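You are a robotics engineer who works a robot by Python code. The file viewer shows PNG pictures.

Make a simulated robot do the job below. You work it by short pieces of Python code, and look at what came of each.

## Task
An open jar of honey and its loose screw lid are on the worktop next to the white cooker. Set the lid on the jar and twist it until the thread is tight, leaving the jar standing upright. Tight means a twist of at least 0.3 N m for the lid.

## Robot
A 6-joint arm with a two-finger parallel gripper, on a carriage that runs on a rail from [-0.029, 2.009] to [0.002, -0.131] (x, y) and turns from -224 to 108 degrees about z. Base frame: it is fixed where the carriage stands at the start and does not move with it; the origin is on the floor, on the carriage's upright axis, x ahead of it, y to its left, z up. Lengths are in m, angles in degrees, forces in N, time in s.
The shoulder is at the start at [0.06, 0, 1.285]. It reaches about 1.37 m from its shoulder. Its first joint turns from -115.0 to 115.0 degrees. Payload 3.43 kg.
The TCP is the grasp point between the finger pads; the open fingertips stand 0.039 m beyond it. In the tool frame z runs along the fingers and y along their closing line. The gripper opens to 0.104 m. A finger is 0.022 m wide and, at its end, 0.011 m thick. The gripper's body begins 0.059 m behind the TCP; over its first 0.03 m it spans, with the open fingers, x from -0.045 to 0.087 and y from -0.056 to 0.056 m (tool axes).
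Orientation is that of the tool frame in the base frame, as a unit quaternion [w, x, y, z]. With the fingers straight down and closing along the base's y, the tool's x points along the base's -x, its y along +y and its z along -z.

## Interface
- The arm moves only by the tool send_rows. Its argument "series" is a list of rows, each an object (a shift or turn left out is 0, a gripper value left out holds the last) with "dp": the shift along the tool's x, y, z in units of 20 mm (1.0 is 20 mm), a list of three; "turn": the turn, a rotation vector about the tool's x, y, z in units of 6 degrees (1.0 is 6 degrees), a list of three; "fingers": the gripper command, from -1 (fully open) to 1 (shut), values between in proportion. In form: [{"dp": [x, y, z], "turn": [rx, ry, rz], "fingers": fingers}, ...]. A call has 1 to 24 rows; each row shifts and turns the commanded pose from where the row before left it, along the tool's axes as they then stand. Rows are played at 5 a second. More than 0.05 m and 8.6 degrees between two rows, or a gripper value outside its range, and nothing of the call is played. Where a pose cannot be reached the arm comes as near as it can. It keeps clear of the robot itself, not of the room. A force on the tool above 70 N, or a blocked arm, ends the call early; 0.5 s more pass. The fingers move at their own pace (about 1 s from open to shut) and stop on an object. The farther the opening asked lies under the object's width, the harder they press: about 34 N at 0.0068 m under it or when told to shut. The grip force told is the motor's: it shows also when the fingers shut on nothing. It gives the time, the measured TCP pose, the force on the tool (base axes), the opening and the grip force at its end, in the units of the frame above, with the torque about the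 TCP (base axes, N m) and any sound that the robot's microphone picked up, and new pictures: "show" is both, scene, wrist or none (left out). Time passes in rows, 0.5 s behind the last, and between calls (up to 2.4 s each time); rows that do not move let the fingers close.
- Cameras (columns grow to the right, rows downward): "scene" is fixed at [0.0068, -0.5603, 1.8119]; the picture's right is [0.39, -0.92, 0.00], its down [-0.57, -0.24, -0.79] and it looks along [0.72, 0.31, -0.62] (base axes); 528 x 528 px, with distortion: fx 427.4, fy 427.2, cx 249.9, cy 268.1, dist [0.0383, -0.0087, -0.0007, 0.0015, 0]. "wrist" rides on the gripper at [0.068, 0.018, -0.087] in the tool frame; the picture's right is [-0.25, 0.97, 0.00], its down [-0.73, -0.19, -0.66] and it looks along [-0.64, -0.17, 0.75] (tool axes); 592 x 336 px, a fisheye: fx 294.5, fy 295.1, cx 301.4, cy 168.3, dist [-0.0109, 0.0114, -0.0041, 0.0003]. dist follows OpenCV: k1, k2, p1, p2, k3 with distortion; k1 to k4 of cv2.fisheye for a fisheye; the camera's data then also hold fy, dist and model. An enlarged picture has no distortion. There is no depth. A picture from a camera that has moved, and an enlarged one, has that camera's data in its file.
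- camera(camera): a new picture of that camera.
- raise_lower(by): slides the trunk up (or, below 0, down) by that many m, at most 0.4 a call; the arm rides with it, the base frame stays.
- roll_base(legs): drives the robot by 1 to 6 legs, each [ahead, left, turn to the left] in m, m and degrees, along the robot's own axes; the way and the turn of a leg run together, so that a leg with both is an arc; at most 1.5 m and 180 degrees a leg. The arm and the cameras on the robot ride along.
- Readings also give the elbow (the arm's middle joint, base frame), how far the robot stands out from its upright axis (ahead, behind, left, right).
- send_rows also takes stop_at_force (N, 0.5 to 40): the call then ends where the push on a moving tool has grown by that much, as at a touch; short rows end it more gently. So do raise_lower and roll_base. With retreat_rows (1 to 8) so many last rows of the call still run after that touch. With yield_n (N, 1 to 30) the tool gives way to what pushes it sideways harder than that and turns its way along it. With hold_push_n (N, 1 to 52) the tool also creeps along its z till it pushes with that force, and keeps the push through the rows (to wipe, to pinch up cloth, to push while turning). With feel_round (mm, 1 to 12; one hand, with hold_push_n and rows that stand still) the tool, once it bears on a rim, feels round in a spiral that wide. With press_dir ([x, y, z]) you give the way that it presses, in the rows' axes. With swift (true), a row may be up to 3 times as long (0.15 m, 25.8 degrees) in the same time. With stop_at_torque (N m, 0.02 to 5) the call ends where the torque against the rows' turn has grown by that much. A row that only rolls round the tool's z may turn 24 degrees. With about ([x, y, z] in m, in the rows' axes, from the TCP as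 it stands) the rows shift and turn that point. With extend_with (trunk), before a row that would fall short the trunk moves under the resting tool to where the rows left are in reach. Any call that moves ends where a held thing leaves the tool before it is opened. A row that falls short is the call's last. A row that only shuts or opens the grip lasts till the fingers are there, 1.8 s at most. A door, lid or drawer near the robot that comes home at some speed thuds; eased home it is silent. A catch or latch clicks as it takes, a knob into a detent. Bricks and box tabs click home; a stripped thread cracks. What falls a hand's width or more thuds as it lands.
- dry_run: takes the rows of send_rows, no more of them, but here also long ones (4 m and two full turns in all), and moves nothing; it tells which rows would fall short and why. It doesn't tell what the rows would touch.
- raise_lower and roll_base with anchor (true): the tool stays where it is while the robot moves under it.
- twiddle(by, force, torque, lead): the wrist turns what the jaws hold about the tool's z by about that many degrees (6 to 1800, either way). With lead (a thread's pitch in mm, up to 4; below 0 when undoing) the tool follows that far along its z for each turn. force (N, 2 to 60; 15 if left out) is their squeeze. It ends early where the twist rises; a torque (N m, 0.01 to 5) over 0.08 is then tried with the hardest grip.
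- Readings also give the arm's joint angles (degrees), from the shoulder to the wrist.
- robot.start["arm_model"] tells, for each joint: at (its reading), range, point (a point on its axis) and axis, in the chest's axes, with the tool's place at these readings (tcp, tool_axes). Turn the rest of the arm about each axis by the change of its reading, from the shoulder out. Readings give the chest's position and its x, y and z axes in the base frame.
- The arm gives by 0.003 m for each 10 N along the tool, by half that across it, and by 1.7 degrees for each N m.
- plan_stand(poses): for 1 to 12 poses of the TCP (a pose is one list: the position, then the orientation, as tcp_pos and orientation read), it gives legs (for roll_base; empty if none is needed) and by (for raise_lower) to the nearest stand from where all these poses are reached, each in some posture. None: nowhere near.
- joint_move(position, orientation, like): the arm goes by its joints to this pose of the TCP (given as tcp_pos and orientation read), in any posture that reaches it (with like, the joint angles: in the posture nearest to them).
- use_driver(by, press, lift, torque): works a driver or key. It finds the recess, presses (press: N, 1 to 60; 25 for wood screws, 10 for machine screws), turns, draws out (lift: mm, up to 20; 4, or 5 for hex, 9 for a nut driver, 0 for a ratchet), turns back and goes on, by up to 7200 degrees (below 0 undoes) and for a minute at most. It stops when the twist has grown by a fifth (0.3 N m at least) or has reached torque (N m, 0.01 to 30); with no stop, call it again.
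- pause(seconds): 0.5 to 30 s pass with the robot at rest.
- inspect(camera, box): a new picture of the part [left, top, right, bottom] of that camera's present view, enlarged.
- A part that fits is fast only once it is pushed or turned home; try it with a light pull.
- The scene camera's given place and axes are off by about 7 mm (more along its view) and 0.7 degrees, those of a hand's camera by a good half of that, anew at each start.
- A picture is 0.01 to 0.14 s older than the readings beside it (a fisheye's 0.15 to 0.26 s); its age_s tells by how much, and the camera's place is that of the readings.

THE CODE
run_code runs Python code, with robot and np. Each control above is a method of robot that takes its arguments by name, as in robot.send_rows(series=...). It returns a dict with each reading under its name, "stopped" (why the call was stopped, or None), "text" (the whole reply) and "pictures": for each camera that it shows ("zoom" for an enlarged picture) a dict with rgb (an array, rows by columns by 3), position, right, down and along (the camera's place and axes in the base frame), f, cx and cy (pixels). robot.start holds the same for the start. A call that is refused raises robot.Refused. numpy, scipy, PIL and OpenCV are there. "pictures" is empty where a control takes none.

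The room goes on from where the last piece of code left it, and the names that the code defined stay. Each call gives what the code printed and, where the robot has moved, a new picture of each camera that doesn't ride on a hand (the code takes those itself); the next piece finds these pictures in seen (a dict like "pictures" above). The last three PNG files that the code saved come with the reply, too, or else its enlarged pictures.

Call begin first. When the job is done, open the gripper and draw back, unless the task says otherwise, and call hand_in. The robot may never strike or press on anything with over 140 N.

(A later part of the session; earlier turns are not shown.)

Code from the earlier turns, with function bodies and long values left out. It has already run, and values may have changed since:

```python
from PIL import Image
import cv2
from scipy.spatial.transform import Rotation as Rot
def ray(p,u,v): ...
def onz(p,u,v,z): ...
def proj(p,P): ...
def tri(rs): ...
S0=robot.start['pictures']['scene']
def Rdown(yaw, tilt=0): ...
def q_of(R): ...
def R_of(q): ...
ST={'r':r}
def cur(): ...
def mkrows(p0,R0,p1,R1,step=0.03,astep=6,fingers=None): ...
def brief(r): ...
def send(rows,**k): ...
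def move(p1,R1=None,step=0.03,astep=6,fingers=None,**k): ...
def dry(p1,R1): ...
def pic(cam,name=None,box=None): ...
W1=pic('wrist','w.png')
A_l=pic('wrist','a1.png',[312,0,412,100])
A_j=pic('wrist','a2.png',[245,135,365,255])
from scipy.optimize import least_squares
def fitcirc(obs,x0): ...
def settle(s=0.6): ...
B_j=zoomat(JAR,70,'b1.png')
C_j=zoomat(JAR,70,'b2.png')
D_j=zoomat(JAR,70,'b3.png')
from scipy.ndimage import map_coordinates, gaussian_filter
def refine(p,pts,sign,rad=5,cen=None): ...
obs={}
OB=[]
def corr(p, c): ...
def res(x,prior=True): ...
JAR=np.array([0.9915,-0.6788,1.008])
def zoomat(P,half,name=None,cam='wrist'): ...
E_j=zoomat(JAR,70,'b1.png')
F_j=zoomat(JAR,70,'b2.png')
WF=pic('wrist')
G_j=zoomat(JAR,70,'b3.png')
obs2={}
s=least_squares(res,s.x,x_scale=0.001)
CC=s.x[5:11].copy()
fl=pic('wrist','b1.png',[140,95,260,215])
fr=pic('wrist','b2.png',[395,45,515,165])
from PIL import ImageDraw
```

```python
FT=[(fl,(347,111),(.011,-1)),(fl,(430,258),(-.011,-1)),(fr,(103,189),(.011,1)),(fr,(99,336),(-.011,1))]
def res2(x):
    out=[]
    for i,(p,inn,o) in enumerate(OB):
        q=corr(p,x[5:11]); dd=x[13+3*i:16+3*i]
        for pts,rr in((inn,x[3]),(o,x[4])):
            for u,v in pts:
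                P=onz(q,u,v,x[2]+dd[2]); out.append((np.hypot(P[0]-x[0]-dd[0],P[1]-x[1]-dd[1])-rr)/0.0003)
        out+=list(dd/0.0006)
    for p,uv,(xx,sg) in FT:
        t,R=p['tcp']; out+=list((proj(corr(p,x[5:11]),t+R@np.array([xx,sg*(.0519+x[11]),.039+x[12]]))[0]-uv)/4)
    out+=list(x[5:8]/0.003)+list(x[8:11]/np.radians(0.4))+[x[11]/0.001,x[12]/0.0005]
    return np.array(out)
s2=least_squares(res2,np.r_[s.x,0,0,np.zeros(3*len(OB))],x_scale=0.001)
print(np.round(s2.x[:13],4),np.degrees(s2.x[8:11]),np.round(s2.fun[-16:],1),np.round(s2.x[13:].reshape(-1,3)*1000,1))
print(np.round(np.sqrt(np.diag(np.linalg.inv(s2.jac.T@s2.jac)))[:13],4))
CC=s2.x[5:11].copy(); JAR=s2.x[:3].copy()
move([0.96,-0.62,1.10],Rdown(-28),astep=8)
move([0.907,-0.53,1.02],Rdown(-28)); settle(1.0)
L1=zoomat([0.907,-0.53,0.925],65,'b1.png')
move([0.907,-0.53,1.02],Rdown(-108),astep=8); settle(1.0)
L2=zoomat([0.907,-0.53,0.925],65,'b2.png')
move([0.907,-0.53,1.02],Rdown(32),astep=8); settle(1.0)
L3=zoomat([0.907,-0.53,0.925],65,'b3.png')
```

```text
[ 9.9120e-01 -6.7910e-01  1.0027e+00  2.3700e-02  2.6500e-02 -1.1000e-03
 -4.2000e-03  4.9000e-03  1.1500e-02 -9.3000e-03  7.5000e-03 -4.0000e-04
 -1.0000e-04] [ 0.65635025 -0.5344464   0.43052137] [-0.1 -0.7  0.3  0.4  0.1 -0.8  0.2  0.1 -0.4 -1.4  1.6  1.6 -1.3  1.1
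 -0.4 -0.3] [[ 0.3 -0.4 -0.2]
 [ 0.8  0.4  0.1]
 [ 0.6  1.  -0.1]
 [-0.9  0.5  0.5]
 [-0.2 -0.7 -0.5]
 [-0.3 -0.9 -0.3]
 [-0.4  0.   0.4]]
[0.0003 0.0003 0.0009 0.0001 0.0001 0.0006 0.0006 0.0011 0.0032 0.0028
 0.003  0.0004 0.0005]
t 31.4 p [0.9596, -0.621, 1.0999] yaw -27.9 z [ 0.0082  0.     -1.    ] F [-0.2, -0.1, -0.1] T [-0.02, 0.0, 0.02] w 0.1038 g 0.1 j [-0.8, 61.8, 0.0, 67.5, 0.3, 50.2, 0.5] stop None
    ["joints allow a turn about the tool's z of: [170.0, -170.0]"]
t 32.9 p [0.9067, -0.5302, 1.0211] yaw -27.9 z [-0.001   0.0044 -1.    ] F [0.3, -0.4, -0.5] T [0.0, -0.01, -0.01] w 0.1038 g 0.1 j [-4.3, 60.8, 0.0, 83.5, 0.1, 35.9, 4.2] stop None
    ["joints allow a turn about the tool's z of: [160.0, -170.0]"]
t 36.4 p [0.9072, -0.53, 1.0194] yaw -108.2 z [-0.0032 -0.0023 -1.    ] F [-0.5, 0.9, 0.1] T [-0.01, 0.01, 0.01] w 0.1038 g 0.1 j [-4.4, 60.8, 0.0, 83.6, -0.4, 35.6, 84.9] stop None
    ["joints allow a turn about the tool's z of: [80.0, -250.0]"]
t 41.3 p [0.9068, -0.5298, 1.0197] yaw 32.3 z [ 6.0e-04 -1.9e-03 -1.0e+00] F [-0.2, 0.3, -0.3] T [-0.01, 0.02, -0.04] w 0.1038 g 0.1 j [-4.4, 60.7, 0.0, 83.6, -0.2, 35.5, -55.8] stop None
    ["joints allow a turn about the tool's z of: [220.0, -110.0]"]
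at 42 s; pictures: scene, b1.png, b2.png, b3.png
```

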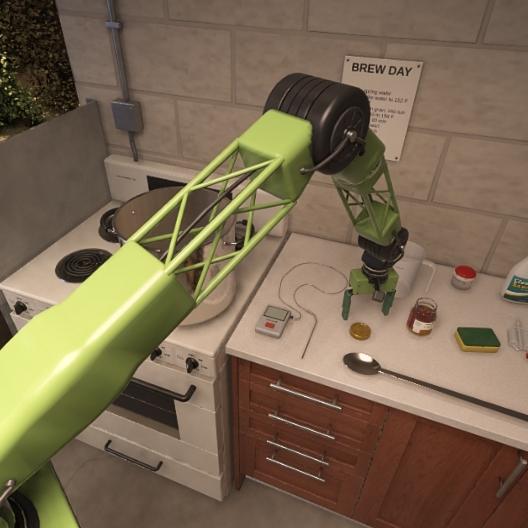

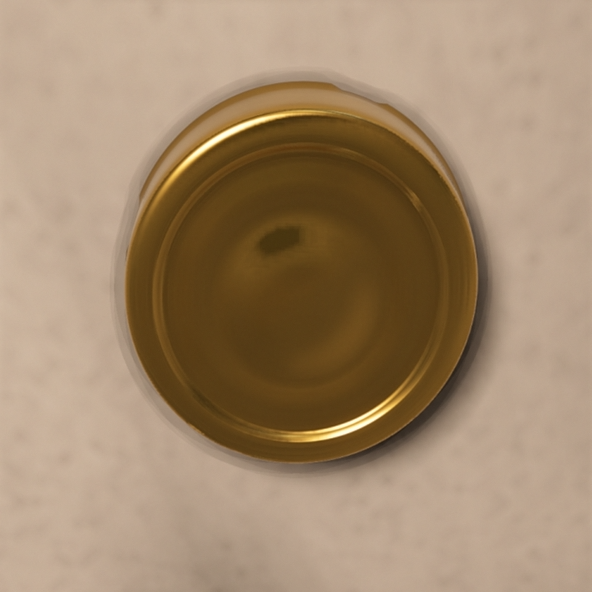

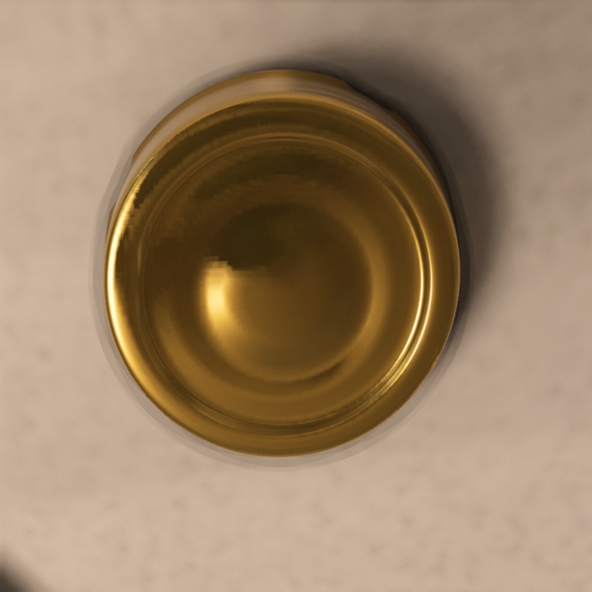

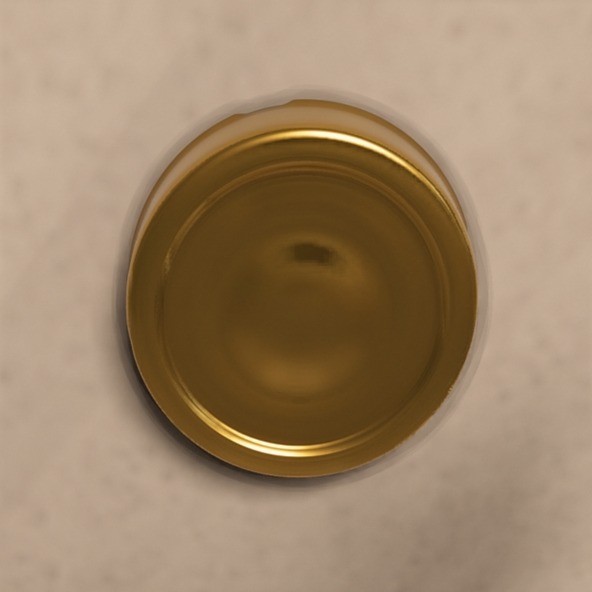

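```python
LT=[(L1,[(125,285),(133,345),(165,402),(215,443),(295,463),(360,452),(425,405),(465,345),(478,280)],[(165,153),(200,118),(250,90),(300,82),(415,123)]),
(L2,[(105,275),(115,335),(150,395),(205,439),(285,456),(345,443),(410,397),(447,335),(460,270)],[(150,133),(190,97),(240,74),(290,69),(330,76)]),
(L3,[(127,295),(135,355),(168,417),(220,458),(300,477),(365,465),(425,422),(465,360),(477,295)],[(150,190),(185,145),(225,118),(320,100),(380,117),(430,158)]),
(A_l,[(145,355),(195,402),(260,417),(320,405),(380,362),(425,295),(440,225)],[(160,128),(200,94),(250,71),(300,65)])]
def r3(x):
    out=[]
    for p,top,bot in LT:
        q=corr(p,CC)
        for pts,z,rr in((top,x[2],x[3]),(bot,x[4],x[3]+0.0007)):
            for u,v in pts:
                P=onz(q,u,v,z); out.append((np.hypot(P[0]-x[0],P[1]-x[1])-rr)*1000)
    return np.array(out)
s3=least_squares(r3,[0.907,-0.53,0.92,0.028,0.91],x_scale=.001); print(np.round(s3.x,4),np.round(s3.fun,1))
# jar foot
q=corr(A_j,CC)
for z in (0.9,0.905,0.91): print(z,[round(float(np.hypot(*(onz(q,u,v,z)[:2]-JAR[:2]))),4) for u,v in[(200,72),(250,51),(300,47),(350,57),(390,80)]])
for uv in [(139,300),(443,305)]:
    o,d=ray(q,*uv); n=np.cross(d,[0,0,1]); n/=np.linalg.norm(n); print('body r',abs((JAR-o)@n))
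```

```text
[ 0.9071 -0.5283  0.9219  0.0282  0.9085] [-0.1  0.1  0.1  0.3  0.3  0.4 -0.2  0.   0.1 -0.5 -0.6 -0.4 -0.5 -0.1
  0.8  0.5  0.1  0.1 -0.2 -0.6 -1.1 -1.2 -0.8  0.8  0.6  0.5  0.2 -0.1
  0.2  0.1  0.4  0.4  0.5  0.6 -0.  -0.2 -0.2  0.3  0.1 -0.2 -0.4 -0.4
 -0.5  1.   0.7  0.3  0.1 -0.7 -0.8 -0.6  1.   0.4 -0.  -0.3]
0.9 [0.0294, 0.0264, 0.0255, 0.0267, 0.0293]
0.905 [0.0316, 0.0299, 0.0293, 0.0299, 0.0312]
0.91 [0.0341, 0.0334, 0.0331, 0.0332, 0.0334]
body r 0.034937494005910966
body r 0.03472840044517411
at 42 s; pictures: none, as the robot has not moved
```

```python
LID=s3.x[:3].copy()
print(onz(S0,362,364,0.915))
move([LID[0],LID[1],0.99],Rdown(-28),astep=8,fingers=-0.6); settle()
move([LID[0],LID[1],0.962],Rdown(-28),step=0.01); settle(); brief(ST['r'])
L4=zoomat(LID,90,'b1.png')
def fitlid(p,top,rr,z0):
    q=corr(p,CC)
    f=lambda x:[(np.hypot(*(onz(q,u,v,x[2])[:2]-x[:2]))-rr)*1000 for u,v in top]
    t=least_squares(f,[*cur()[0][:2],z0],x_scale=.001); return t.x,np.round(t.fun,2)
def overlay(p,circles,name,cc=True):
    q=corr(p,CC) if cc else p
    im=Image.fromarray(p['rgb']); d=ImageDraw.Draw(im)
    for c,rr,col in circles:
        a=np.linspace(0,2*np.pi,48,endpoint=False)
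        for u,v in proj(q,np.array(c)+rr*np.stack([np.cos(a),np.sin(a),0*a],1)): d.ellipse([u-1.2,v-1.2,u+1.2,v+1.2],fill=col)
    im.save(name)
t,R=cur()
overlay(L4,[([t[0],t[1],LID[2]],0.0282,'cyan')],'b1.png')
```

```text
[ 0.79569074 -0.54450455  0.915     ]
t 44.3 p [0.9076, -0.5283, 0.9887] yaw -28.4 z [-0.0044 -0.001  -1.    ] F [-0.1, -0.5, 0.3] T [-0.01, 0.01, 0.02] w 0.0828 g 0.0 j [-4.5, 62.8, 0.0, 83.1, -0.2, 34.3, 4.9] stop None
    ["joints allow a turn about the tool's z of: [160.0, -170.0]"]
t 45.9 p [0.9071, -0.5278, 0.9628] yaw -28.1 z [ 0.0029  0.0034 -1.    ] F [0.4, -0.1, -0.7] T [0.04, 0.02, -0.01] w 0.0828 g 0.1 j [-4.4, 64.5, 0.0, 82.8, 0.5, 32.5, 4.1] stop None
    ["joints allow a turn about the tool's z of: [160.0, -170.0]"]
t 46.5 p [0.9072, -0.5278, 0.9628] yaw -28.1 z [ 0.0029  0.0034 -1.    ] F [0.1, 0.6, -0.5] T [-0.04, 0.01, 0.01] w 0.0828 g 0.1 j [-4.4, 64.5, 0.0, 82.8, 0.5, 32.5, 4.1] stop None
    ['mean force: [-0.14, -0.16, 0.17]']
at 46 s; pictures: scene, b1.png
```

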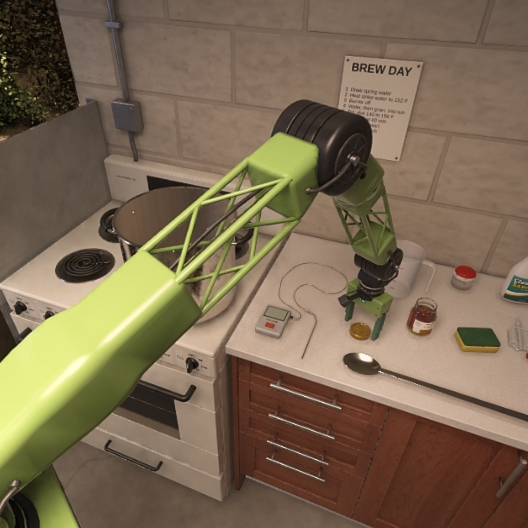

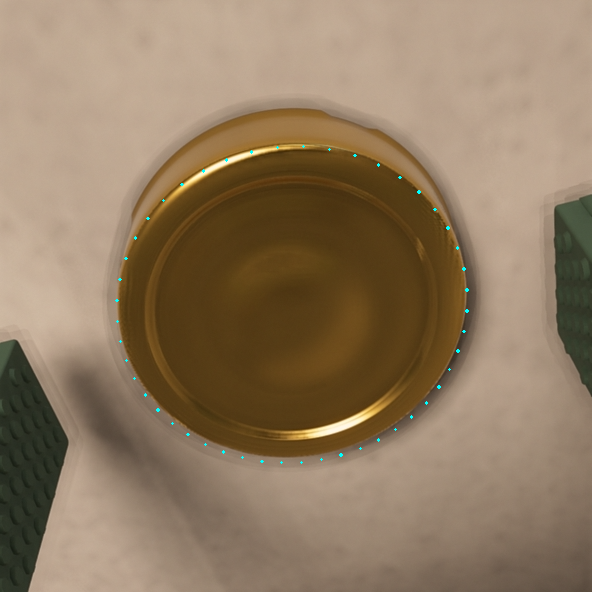

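```python
r=send([{'dp':[0,0,0.075]} for i in range(14)],stop_at_force=3)
settle(); brief(ST['r'])
```

```text
t 49.8 p [0.9051, -0.5295, 0.9462] yaw -28.1 z [ 0.0024  0.0015 -1.    ] F [0.1, -0.1, -0.3] T [-0.03, 0.03, 0.02] w 0.0828 g 0.0 j [-4.4, 65.7, 0.0, 82.6, 0.4, 31.6, 4.1] stop stopped in row 14: the force on the tool changed by as much as was asked; the commanded pose now lies on the row's line, as far along as the tool got
    ["joints allow a turn about the tool's z of: [160.0, -170.0]", "stopped in row 14: the force on the tool changed by as much as was asked; the commanded pose now lies on the row's line, as far along as the tool got"]
t 50.4 p [0.9051, -0.5295, 0.9462] yaw -28.1 z [ 0.0024  0.0015 -1.    ] F [0.3, -0.2, 0.5] T [-0.02, 0.02, -0.01] w 0.0828 g 0.0 j [-4.4, 65.7, 0.0, 82.6, 0.4, 31.6, 4.1] stop None
    ['mean force: [-0.02, 0.11, 0.33]']
at 50 s; pictures: scene
```

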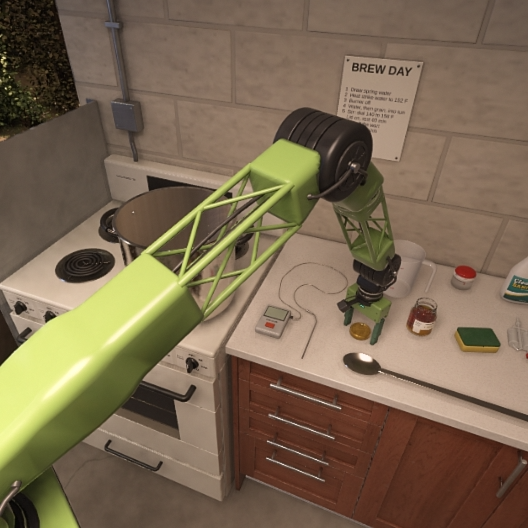

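```python
def lid_in_tool(name='b1.png',zt=0.026,rr=0.0282):
    t,R=cur()
    p=zoomat(t+R@np.array([0,0,zt]),100)
    q=corr(p,CC)
    rgb=p['rgb'].astype(float)
    g=gaussian_filter(rgb[:,:,2]/(rgb[:,:,0]+5),1.0)   # gold has little blue
    c=np.array([0,0,zt])
    for it in range(3):
        pts=[]
        for a in np.radians(np.r_[np.arange(125,240,6)]):
            s_=np.arange(-0.004,0.004,0.00005)+rr
            P=t+(R@(c[None]+np.stack([s_*np.cos(a),s_*np.sin(a),0*s_],1)).T).T
            uv=proj(q,P); val=map_coordinates(g,[uv[:,1],uv[:,0]],order=1)
            pts.append(uv[np.argmax(np.gradient(val))])
        def f(x):
            out=[]
            for u,v in pts:
                o,d=ray(q,u,v); o=R.T@(o-t); d=R.T@d; P=o+d*(zt-o[2])/d[2]
                out.append((np.hypot(P[0]-x[0],P[1]-x[1])-rr)*1000)
            return out
        so=least_squares(f,c[:2],x_scale=.001,loss='soft_l1',f_scale=0.2); c[:2]=so.x
    im=Image.fromarray(p['rgb']); d=ImageDraw.Draw(im)
    a=np.linspace(0,2*np.pi,48,endpoint=False)
    for u,v in proj(q,t+(R@(np.array([0,0,zt])+rr*np.stack([np.cos(a),np.sin(a),0*a],1)).T).T): d.ellipse([u-1.2,v-1.2,u+1.2,v+1.2],fill='cyan')
    for u,v in pts: d.ellipse([u-1.2,v-1.2,u+1.2,v+1.2],fill='red')
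    im.save(name)
    print('lid in tool',np.round(c*1000,2),'rms',np.round(np.std(so.fun),2))
    return c,p
move([LID[0],LID[1],0.9475],Rdown(-28)); settle(); brief(ST['r'])
c,_=lid_in_tool(zt=cur()[0][2]-0.9210)
```

```text
t 50.9 p [0.9083, -0.5266, 0.9468] yaw -28.1 z [ 0.0029  0.0034 -1.    ] F [0.4, -0.5, 0.7] T [0.0, 0.03, 0.01] w 0.0828 g 0.1 j [-4.5, 65.7, 0.0, 82.3, 0.5, 31.9, 4.2] stop None
    ["joints allow a turn about the tool's z of: [160.0, -170.0]"]
t 51.5 p [0.9084, -0.5267, 0.9468] yaw -28.1 z [ 0.0029  0.0034 -1.    ] F [0.6, 0.3, -0.2] T [-0.04, 0.01, 0.02] w 0.0828 g 0.1 j [-4.5, 65.7, 0.0, 82.3, 0.5, 31.9, 4.2] stop None
    ['mean force: [0.33, 0.33, -0.17]']
lid in tool [ 0.14 -1.38 25.8 ] rms 0.08
at 51 s; pictures: scene, b1.png
```

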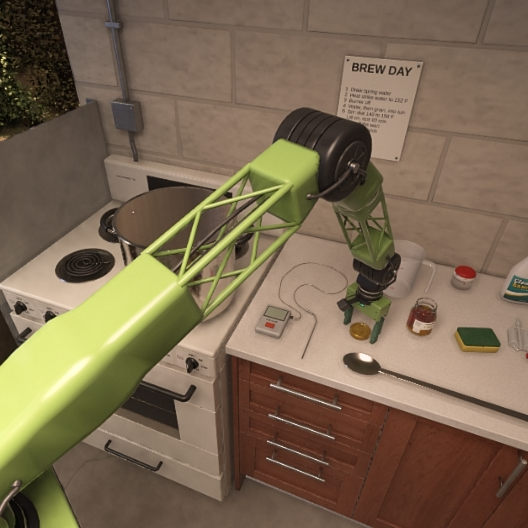

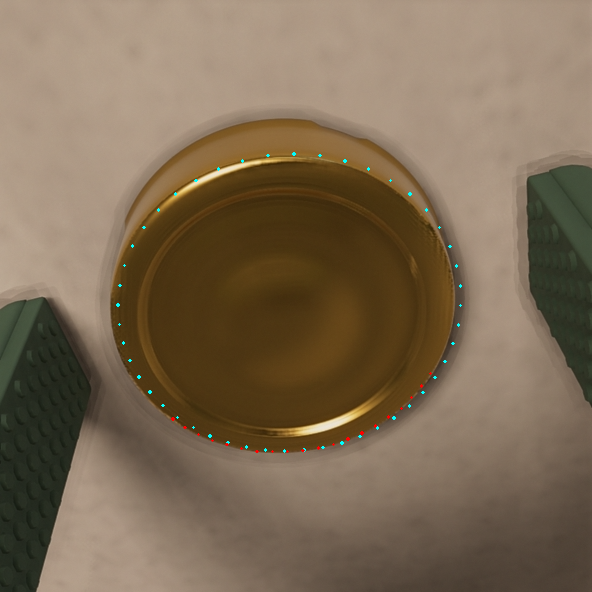

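```python
send([{'dp':[0,-0.05,-0.05],'fingers':-0.3},{'fingers':-0.18},{'fingers':-0.1},{'fingers':-0.03},{'fingers':0.05},{'fingers':0.3},{}])
settle(); brief(ST['r'])
zt=cur()[0][2]-0.9210
c,_=lid_in_tool('b1.png',zt=zt)
send([{'dp':[0,0,-0.25]}]*2+[{'dp':[0,0,-1]}]*3); settle(); brief(ST['r'])
c,_=lid_in_tool('b2.png',zt=zt)
_=pic('scene','b3.png',[325,265,405,345])
```

```text
t 53.3 p [0.9076, -0.5271, 0.948] yaw -27.8 z [ 0.0048  0.0029 -1.    ] F [0.0, 0.1, -0.2] T [0.0, -0.02, -0.01] w 0.0593 g 33.1 j [-4.4, 65.6, 0.0, 82.4, 0.5, 31.8, 3.6] stop None
    ['mean force: [0.12, 0.13, 0.21]', "joints allow a turn about the tool's z of: [160.0, -170.0]"]
t 53.9 p [0.9076, -0.5271, 0.948] yaw -27.8 z [ 0.0048  0.0029 -1.    ] F [0.1, -0.4, -1.1] T [0.03, 0.04, 0.02] w 0.0593 g 32.7 j [-4.4, 65.6, 0.0, 82.4, 0.5, 31.8, 3.6] stop None
    ['mean force: [-0.13, 0.18, -0.29]']
lid in tool [ 1.57 -0.2  27.  ] rms 0.11
t 55.4 p [0.9095, -0.5282, 1.0172] yaw -27.7 z [-5.0e-04 -1.9e-03 -1.0e+00] F [0.2, 0.4, -1.1] T [0.02, 0.01, 0.01] w 0.0593 g 33.1 j [-4.6, 61.0, 0.0, 83.4, -0.2, 35.7, 4.3] stop None
    ["joints allow a turn about the tool's z of: [160.0, -170.0]"]
t 56.0 p [0.9095, -0.5281, 1.0173] yaw -27.7 z [-5.0e-04 -1.9e-03 -1.0e+00] F [-0.8, 0.2, -0.5] T [-0.01, -0.01, 0.0] w 0.0593 g 33.5 j [-4.6, 61.0, 0.0, 83.4, -0.2, 35.7, 4.3] stop None
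    ['mean force: [0.06, 0.23, 0.35]']
lid in tool [ 1.43 -1.83 27.  ] rms 0.05
at 56 s; pictures: scene, b1.png, b2.png, b3.png
```

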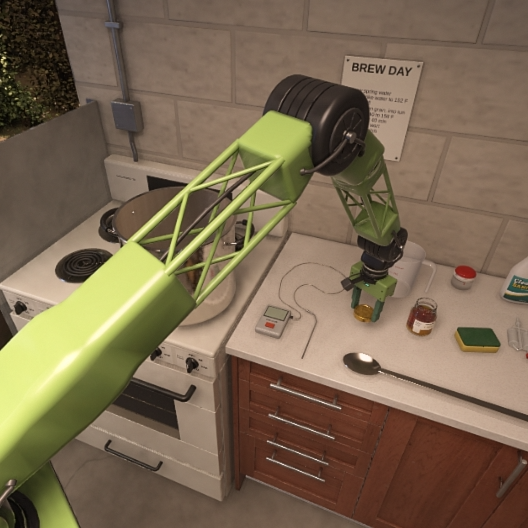

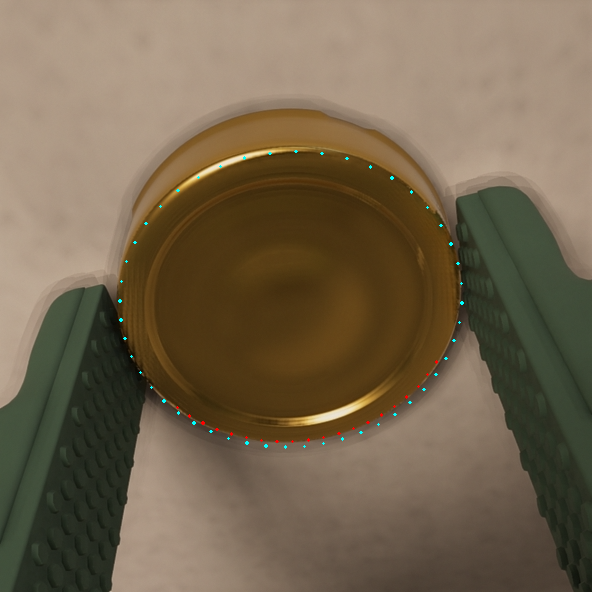

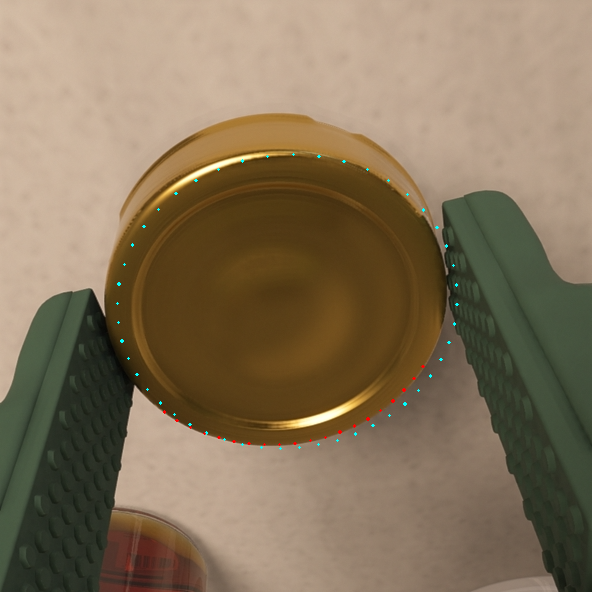

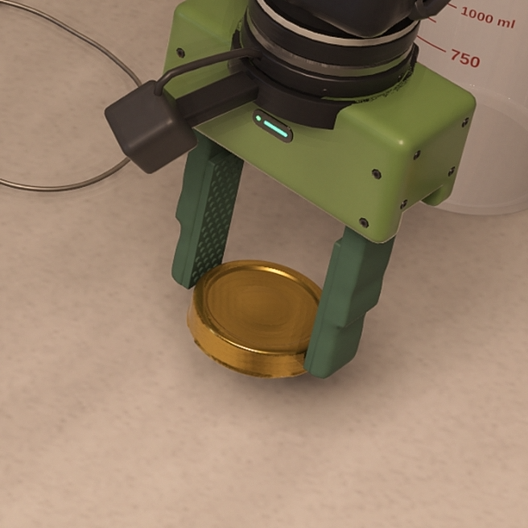

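```python
allp=[W1]*0+[A_j,B_j,C_j,D_j,E_j,F_j,G_j,L1,L2,L3,L4,fl,fr]
M=[];T=[]
for p in allp:
    t,R=p['tcp']; Rc=np.stack([p['right'],p['down'],p['along']],1)
    T.append(R.T@(p['position']-t)); M.append(R.T@Rc)
Mm=Rot.from_matrix(M).mean()
for t_,m in zip(T,M): print(np.round(t_*1000,1),np.round(np.degrees((Rot.from_matrix(m)*Mm.inv()).as_rotvec()),2))
print(np.mean(T,0),Mm.as_matrix())
for i in range(3):
    p=pic('wrist'); print(p['position'],p['along'])
```

```text
[ 69.5  17.7 -86.2] [ 0.17 -0.12 -0.01]
[ 67.6  18.4 -85.4] [-0.04 -0.09  0.12]
[ 68.1  18.  -86.4] [-0.07  0.13 -0.14]
[ 70.   17.5 -86.3] [ 0.04  0.05 -0.08]
[ 70.5  17.2 -85.3] [ 0.05 -0.14  0.16]
[ 69.2  16.4 -86.5] [ 0.07  0.08 -0.02]
[ 67.3  16.9 -87.2] [-0.16  0.06 -0.1 ]
[ 68.1  17.2 -86. ] [ 0.05 -0.18  0.06]
[ 67.9  16.6 -87.2] [0.16 0.04 0.1 ]
[ 68.8  18.1 -87.6] [0.04 0.02 0.06]
[ 68.7  16.6 -86.4] [-0.01  0.02  0.04]
[ 67.3  16.9 -87.2] [-0.16  0.06 -0.1 ]
[ 67.3  16.9 -87.2] [-0.16  0.06 -0.1 ]
[ 0.06849491  0.01726607 -0.08652266] [[-2.52957828e-01 -7.29380284e-01 -6.35623111e-01]
 [ 9.67477232e-01 -1.90961402e-01 -1.65896198e-01]
 [-3.78064151e-04 -6.56915630e-01  7.53964000e-01]]
[ 0.8555 -0.4816  1.1038] [ 0.4851 -0.4432 -0.7539]
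[ 0.8555 -0.4816  1.1038] [ 0.4851 -0.4432 -0.7539]
[ 0.8555 -0.4816  1.1038] [ 0.4851 -0.4432 -0.7539]
at 56 s; pictures: none, as the robot has not moved
```

```python
TC=np.array([0.0683,0.0176,-0.0867]); MC=Mm.as_matrix()
def tool_from_cam(p):
    Rc=np.stack([p['right'],p['down'],p['along']],1)
    R=Rot.from_matrix(Rc@MC.T).as_matrix(); return np.array(p['position'])-R@TC,R
def intool(p):
    q=dict(p); q['position']=TC.copy(); q['right'],q['down'],q['along']=MC.T.copy(); q['tcp']=(np.zeros(3),np.eye(3)); return q
def fused(p):
    t1,R1=p['tcp_read'] if 'tcp_read' in p else p['tcp']; t2,R2=tool_from_cam(p)
    t=(t1+t2)/2; R=Rot.from_matrix([R1,R2]).mean().as_matrix()
    q=dict(p); q['tcp_read']=(t1,R1); q['tcp']=(t,R); q['position']=t+R@TC; q['right'],q['down'],q['along']=(R@MC).T
    return q
OB=[(fused(p),a,b) for p,a,b in OB]
FT=[(intool(p),a,b) for p,a,b in FT]
s2=least_squares(res2,s2.x,x_scale=0.001)
print(np.round(s2.x[:13],4),np.degrees(s2.x[8:11]),np.round(s2.fun[-16:],1),np.round(s2.x[13:].reshape(-1,3)*1000,1))
CC=s2.x[5:11].copy(); JAR=s2.x[:3].copy()
def lid_in_tool(name='b1.png',zt=0.026,rr=0.0282,arc=(120,245)):
    p=pic('wrist',None,[205,55,405,255])
    q=corr(intool(p),CC)
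    rgb=p['rgb'].astype(float)
    g=gaussian_filter(rgb[:,:,2]/(rgb[:,:,0]+5),1.0)
    c=np.array([0,0,zt])
    for it in range(3):
        pts=[]
        for a in np.radians(np.r_[np.arange(arc[0],arc[1],6)]):
            s_=np.arange(-0.004,0.004,0.00005)+rr
            P=c[None]+np.stack([s_*np.cos(a),s_*np.sin(a),0*s_],1)
            uv=proj(q,P); val=map_coordinates(g,[uv[:,1],uv[:,0]],order=1)
            pts.append(uv[np.argmax(np.gradient(val))])
        f=lambda x:[(np.hypot(*(onz(q,u,v,zt)[:2]-x))-rr)*1000 for u,v in pts]
        so=least_squares(f,c[:2],x_scale=.001,loss='soft_l1',f_scale=0.2); c[:2]=so.x
    im=Image.fromarray(p['rgb']); d=ImageDraw.Draw(im)
    a=np.linspace(0,2*np.pi,48,endpoint=False)
    for u,v in proj(q,np.array([0,0,zt])+rr*np.stack([np.cos(a),np.sin(a),0*a],1)): d.ellipse([u-1.2,v-1.2,u+1.2,v+1.2],fill='cyan')
    for u,v in proj(q,np.array([0,0,zt+.0135])+(rr+.001)*np.stack([np.cos(a),np.sin(a),0*a],1)): d.ellipse([u-1.2,v-1.2,u+1.2,v+1.2],fill='magenta')
    for u,v in pts: d.ellipse([u-1.2,v-1.2,u+1.2,v+1.2],fill='red')
    im.save(name)
    print('lid in tool',np.round(c*1000,2),'rms',np.round(np.std(so.fun),2))
    return c,p
c,PL=lid_in_tool('b1.png',zt=0.027)
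```

```text
[ 9.9120e-01 -6.7850e-01  1.0054e+00  2.3600e-02  2.6300e-02 -1.1000e-03
 -4.3000e-03  3.3000e-03  1.1100e-02 -1.0200e-02  6.3000e-03  2.0000e-04
 -1.0000e-04] [ 0.63860933 -0.58226294  0.35887125] [-0.  -0.4  0.2  0.2  0.  -0.3  0.1  0.1 -0.4 -1.4  1.1  1.6 -1.5  0.9
  0.2 -0.2] [[ 0.3 -0.2 -0.4]
 [ 0.1 -0.   0.3]
 [ 0.3  0.9  0.1]
 [-0.7  0.6  0.5]
 [-0.3 -0.4 -0.3]
 [ 0.3 -0.9 -0.3]
 [ 0.1  0.   0.1]]
lid in tool [-1.56 -0.4  27.  ] rms 0.08
at 56 s; pictures: b1.png
```

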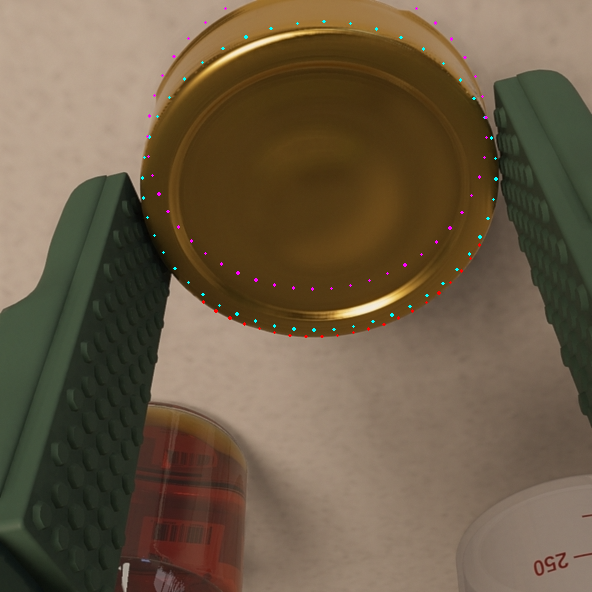

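```python
move([0.91,-0.54,1.10],Rdown(-28))
move([0.95,-0.63,1.10],Rdown(90),astep=8)
move([JAR[0],JAR[1],1.085],Rdown(90),step=0.015); settle()
move([JAR[0],JAR[1],1.058],Rdown(90),step=0.008); settle(1.0); brief(ST['r'])
W=pic('wrist','b1.png',[200,10,420,230]); W['tcp']=cur()
Sj=pic('scene','b2.png',[385,265,465,345])
print(tool_from_cam(W)[0])
```

```text
t 57.1 p [0.9076, -0.5391, 1.1018] yaw -28.2 z [-5.0e-04 -1.9e-03 -1.0e+00] F [-0.7, -0.2, -0.4] T [-0.03, 0.01, -0.02] w 0.0593 g 32.9 j [-3.9, 56.1, 0.0, 82.7, -0.2, 41.2, 4.1] stop None
    ["joints allow a turn about the tool's z of: [160.0, -170.0]"]
t 60.5 p [0.9511, -0.631, 1.0995] yaw 90.2 z [-0.0014  0.0042 -1.    ] F [-0.5, -0.8, -0.1] T [0.02, -0.01, 0.02] w 0.0593 g 33.3 j [-0.1, 61.9, 0.0, 67.5, 0.3, 50.8, -118.3] stop None
    ["joints allow a turn about the tool's z of: [290.0, -50.0]"]
t 61.9 p [0.9913, -0.6772, 1.086] yaw 90.0 z [ 0.0014 -0.0042 -1.    ] F [0.0, 0.2, 0.3] T [0.0, -0.01, -0.04] w 0.0593 g 33.7 j [1.0, 67.8, 0.0, 54.1, -0.1, 57.9, -119.1] stop None
    ["joints allow a turn about the tool's z of: [290.0, -50.0]"]
t 63.6 p [0.9913, -0.6793, 1.0566] yaw 90.0 z [-0.0014  0.0042 -1.    ] F [-0.1, -0.2, -0.8] T [0.02, -0.02, 0.0] w 0.0593 g 33.4 j [1.2, 69.5, 0.0, 53.5, 0.3, 57.2, -119.5] stop None
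    ["joints allow a turn about the tool's z of: [290.0, -50.0]"]
t 64.6 p [0.9914, -0.6794, 1.0569] yaw 90.0 z [-0.0014  0.0042 -1.    ] F [-0.2, -0.1, 0.4] T [-0.03, -0.02, 0.04] w 0.0593 g 33.1 j [1.2, 69.5, 0.0, 53.5, 0.3, 57.2, -119.4] stop None
    ['mean force: [0.09, 0.06, 0.06]']
[ 0.9892848  -0.68021287  1.05640328]
at 65 s; pictures: scene, b1.png, b2.png
```

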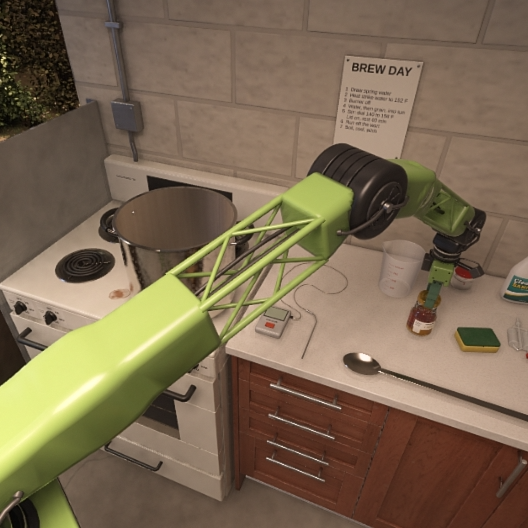

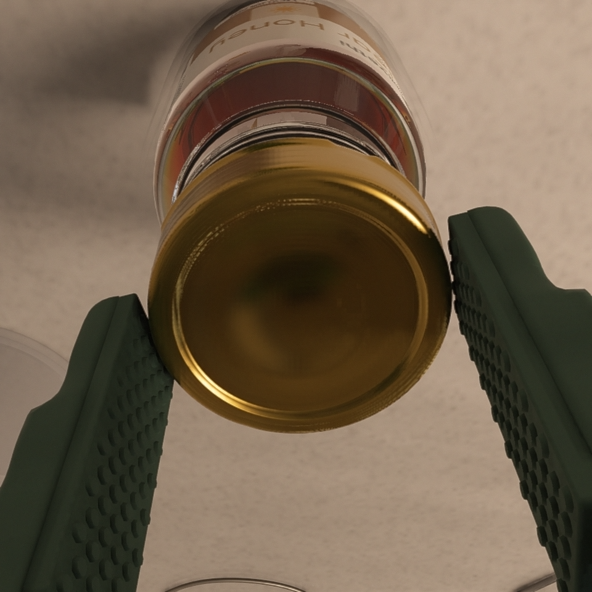

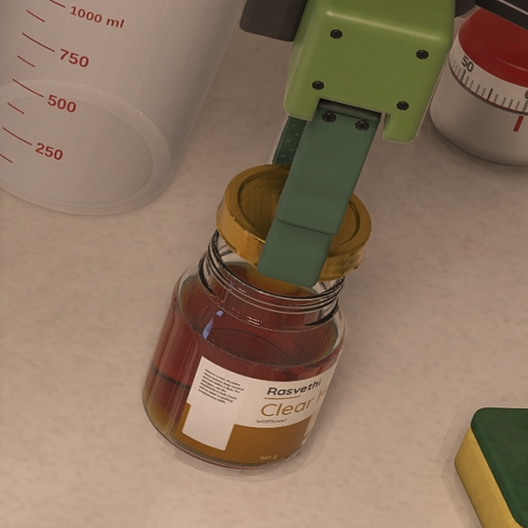

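```python
def vwarp(q,P,half=0.045,zr=(-0.11,0.08),ppm=7000):
    # resample to azimuth (mm at P's distance) x height on the vertical plane through P
    o=np.array(q['position']); h=np.r_[(P-o)[:2],0]; D=np.linalg.norm(h); h/=D; s_=np.cross(h,[0,0,1])
    xs=np.arange(-half,half,1/ppm); zs=np.arange(zr[1],zr[0],-1/ppm*1.6)
    X,Zz=np.meshgrid(xs,zs)
    Pw=P[None]+X.reshape(-1,1)*s_+Zz.reshape(-1,1)*np.array([0,0,1.])
    uv=proj(q,Pw).astype(np.float32).reshape(*X.shape,2)
    im=Image.fromarray(cv2.remap(q['rgb'],uv[...,0],uv[...,1],cv2.INTER_CUBIC))
    return im,xs,zs,s_
im,xs,zs,sdir=vwarp(Sj,JAR,half=0.055,ppm=7000); im.save('b1.png'); print(im.size,sdir)
Wq=corr(fused(W),CC)
im,xs,zs,sdir=vwarp(Wq,JAR,half=0.055,zr=(-0.12,0.06),ppm=7000); im.save('b2.png'); print(im.size,sdir)
```

```text
(770, 832) [-0.11926116 -0.99286292  0.        ]
(770, 788) [ 0.97973221 -0.20031176  0.        ]
at 65 s; pictures: b1.png, b2.png
```

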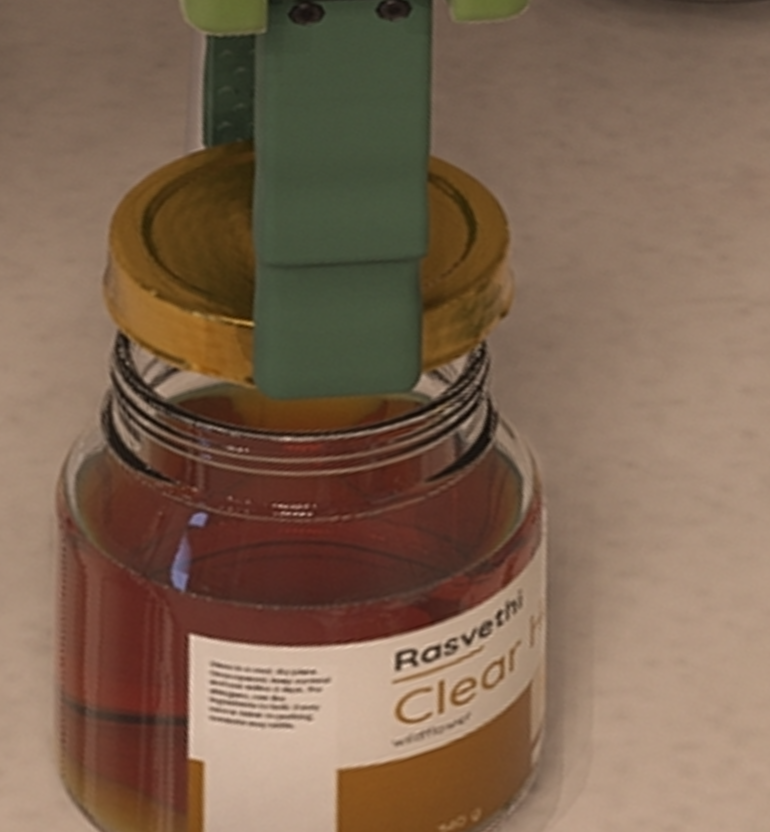

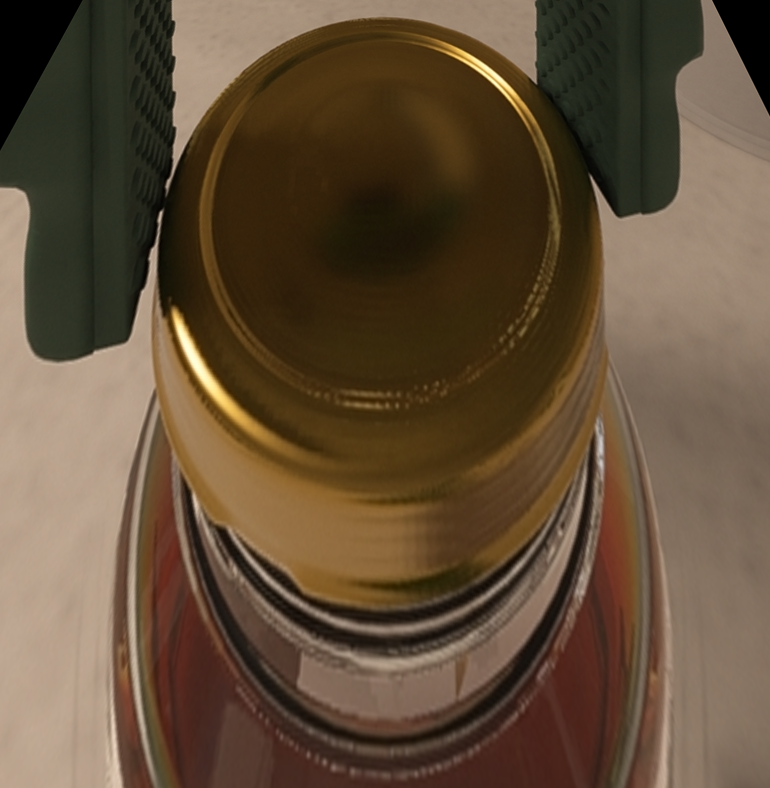

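```python
def shift(d,n=1,**k):
    t,R=cur(); dp=R.T@np.array(d,float)/0.02/n
    return send([{'dp':[float(x) for x in dp]} for i in range(n)],**k)
def twoviews():
    global W,Sj
    W=pic('wrist',None,[200,10,420,230]); W['tcp']=cur()
    Sj=pic('scene',None,[385,265,465,345])
    vwarp(Sj,JAR,half=0.055,ppm=7000)[0].save('b1.png')
    vwarp(corr(fused(W),CC),JAR,half=0.055,zr=(-0.13,0.05),ppm=7000)[0].save('b2.png')
    print('from cam',np.round(tool_from_cam(W)[0],4))
shift([0.0014,0.001,-0.007],3); settle(1.0); brief(ST['r']); twoviews()
```

```text
t 65.5 p [0.9937, -0.6788, 1.0486] yaw 90.0 z [-0.0028  0.0028 -1.    ] F [-0.1, 0.8, -0.9] T [-0.02, 0.01, -0.01] w 0.0593 g 33.3 j [1.1, 70.1, 0.0, 53.0, 0.3, 57.1, -119.3] stop None
    ["joints allow a turn about the tool's z of: [290.0, -50.0]"]
t 66.5 p [0.9937, -0.6788, 1.0488] yaw 90.0 z [-0.0014  0.0042 -1.    ] F [0.2, -0.2, -0.9] T [-0.01, -0.05, 0.01] w 0.0593 g 32.9 j [1.1, 70.1, 0.0, 53.0, 0.3, 57.1, -119.3] stop None
    ['mean force: [-0.29, -0.01, -0.17]']
from cam [ 0.992  -0.679   1.0496]
at 67 s; pictures: scene, b1.png, b2.png
```

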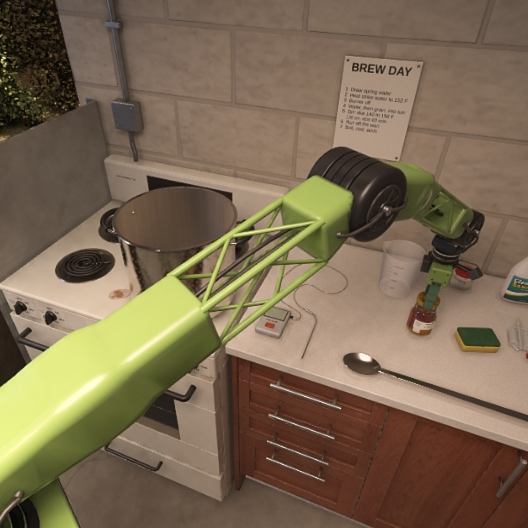

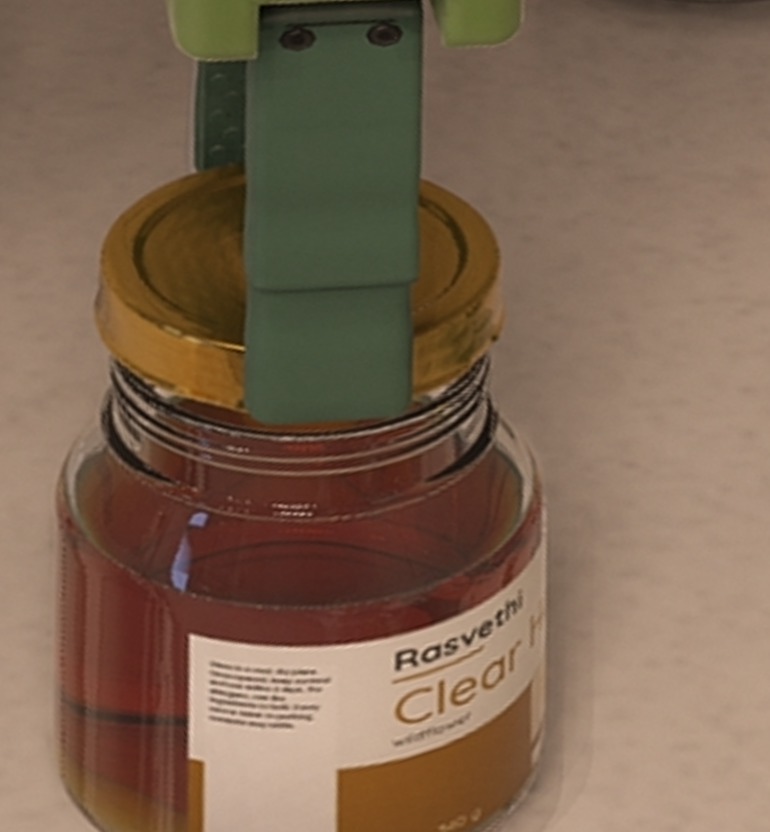

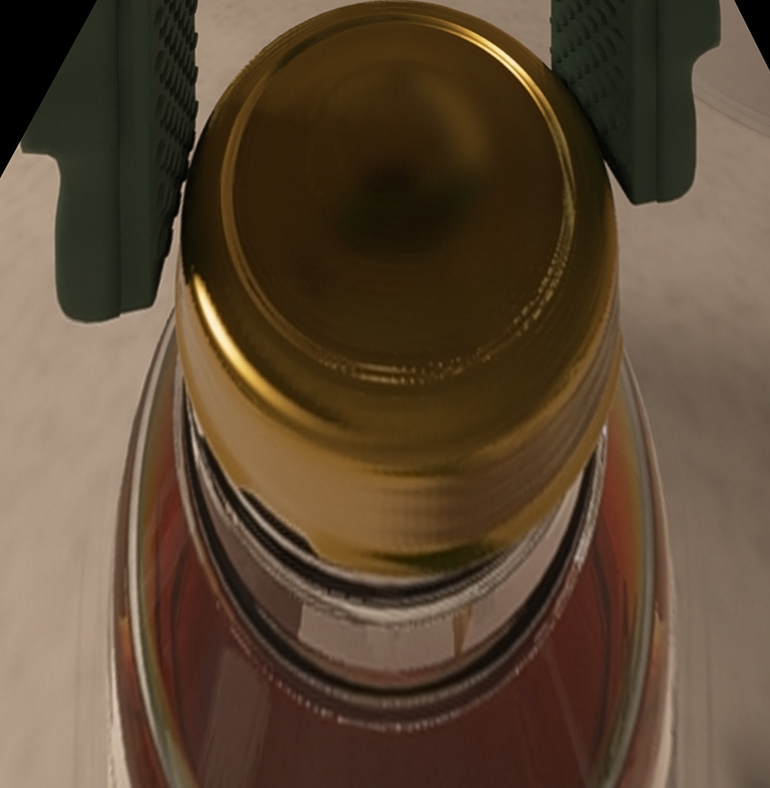

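```python
shift([-0.0006,0.0001,0],1)
r=send([{'dp':[0,0,0.05]} for i in range(22)],stop_at_force=4)
settle(1.0); brief(ST['r']); twoviews()
```

```text
t 67.1 p [0.9918, -0.6771, 1.0502] yaw 90.0 z [-0.0014  0.0042 -1.    ] F [-0.1, -0.2, -0.9] T [0.01, 0.03, 0.01] w 0.0593 g 33.2 j [1.1, 69.9, 0.0, 53.5, 0.3, 56.8, -119.3] stop None
    ["joints allow a turn about the tool's z of: [290.0, -50.0]"]
t 70.7 p [0.9919, -0.6781, 1.0363] yaw 90.0 z [-0.0028  0.0028 -1.    ] F [0.3, 0.1, -0.6] T [0.01, 0.03, 0.02] w 0.0593 g 33.4 j [1.1, 70.7, 0.0, 53.2, 0.2, 56.3, -119.3] stop stopped in row 16: the force on the tool changed by as much as was asked; the commanded pose now lies on the row's line, as far along as the tool got
    ["joints allow a turn about the tool's z of: [290.0, -50.0]", "stopped in row 16: the force on the tool changed by as much as was asked; the commanded pose now lies on the row's line, as far along as the tool got"]
t 71.7 p [0.9919, -0.6781, 1.0363] yaw 90.0 z [-0.0028  0.0028 -1.    ] F [1.4, 0.5, 0.0] T [0.01, 0.04, 0.05] w 0.0593 g 33.1 j [1.1, 70.7, 0.0, 53.2, 0.2, 56.3, -119.3] stop None
    ['mean force: [0.78, 0.43, 0.22]']
from cam [ 0.9912 -0.6787  1.0356]
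at 72 s; pictures: scene, b1.png, b2.png
```

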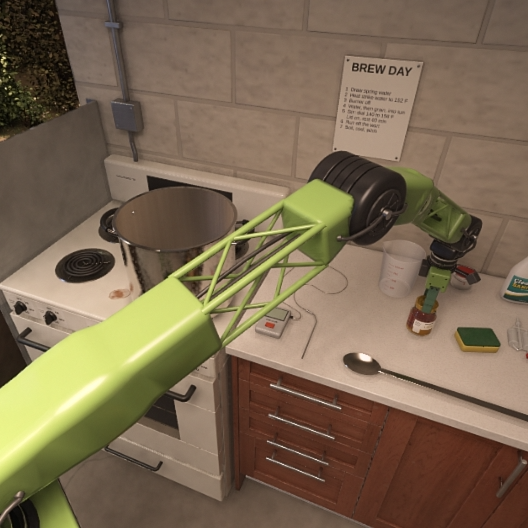

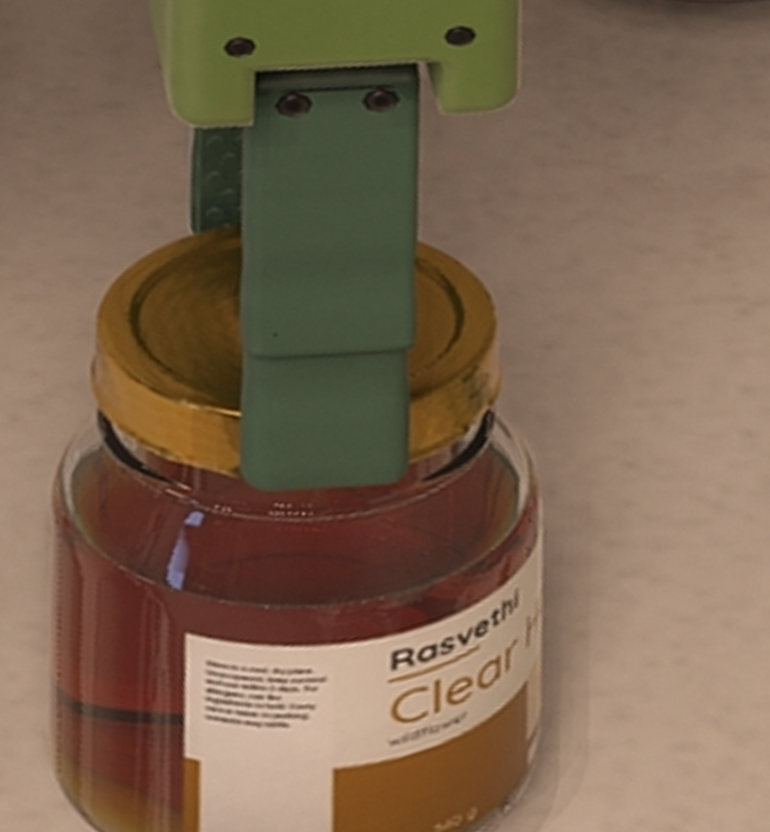

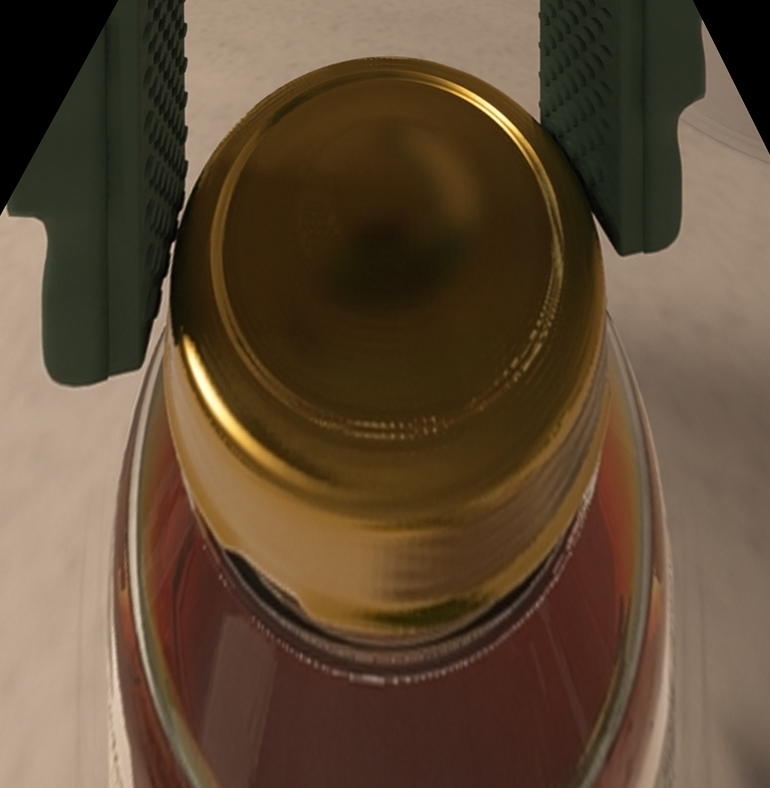

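```python
r=send([{}]*4,hold_push_n=10)
r=send([{'turn':[0,0,1.0]}]*15,hold_push_n=10,stop_at_torque=0.15)
settle(0.6); brief(ST['r']); twoviews()
```

```text
t 72.7 p [0.9921, -0.678, 1.0362] yaw 90.0 z [-0.0028  0.0028 -1.    ] F [-0.7, 1.3, 9.9] T [0.02, 0.07, -0.02] w 0.0593 g 33.2 j [1.1, 70.8, 0.0, 53.1, 0.2, 56.3, -119.2] stop None
    ['mean force: [0.02, 0.73, 8.65]', "joints allow a turn about the tool's z of: [290.0, -50.0]"]
t 76.1 p [0.9928, -0.6787, 1.0361] yaw 0.2 z [ 0.006  0.008 -1.   ] F [1.0, 0.8, 9.6] T [0.02, 0.13, 0.06] w 0.0593 g 33.0 j [1.2, 70.8, 0.0, 53.3, 0.6, 55.9, -29.8] stop None
    ["joints allow a turn about the tool's z of: [200.0, -140.0]"]
t 76.7 p [0.9929, -0.6786, 1.0361] yaw 0.2 z [ 0.006   0.01   -0.9999] F [-0.9, 0.1, 8.9] T [0.06, 0.06, 0.02] w 0.0593 g 32.8 j [1.2, 70.8, 0.0, 53.2, 0.6, 56.0, -29.8] stop None
    ['mean force: [-0.49, 0.38, 9.5]']
from cam [ 0.992  -0.6789  1.0353]
at 77 s; pictures: scene, b1.png, b2.png
```

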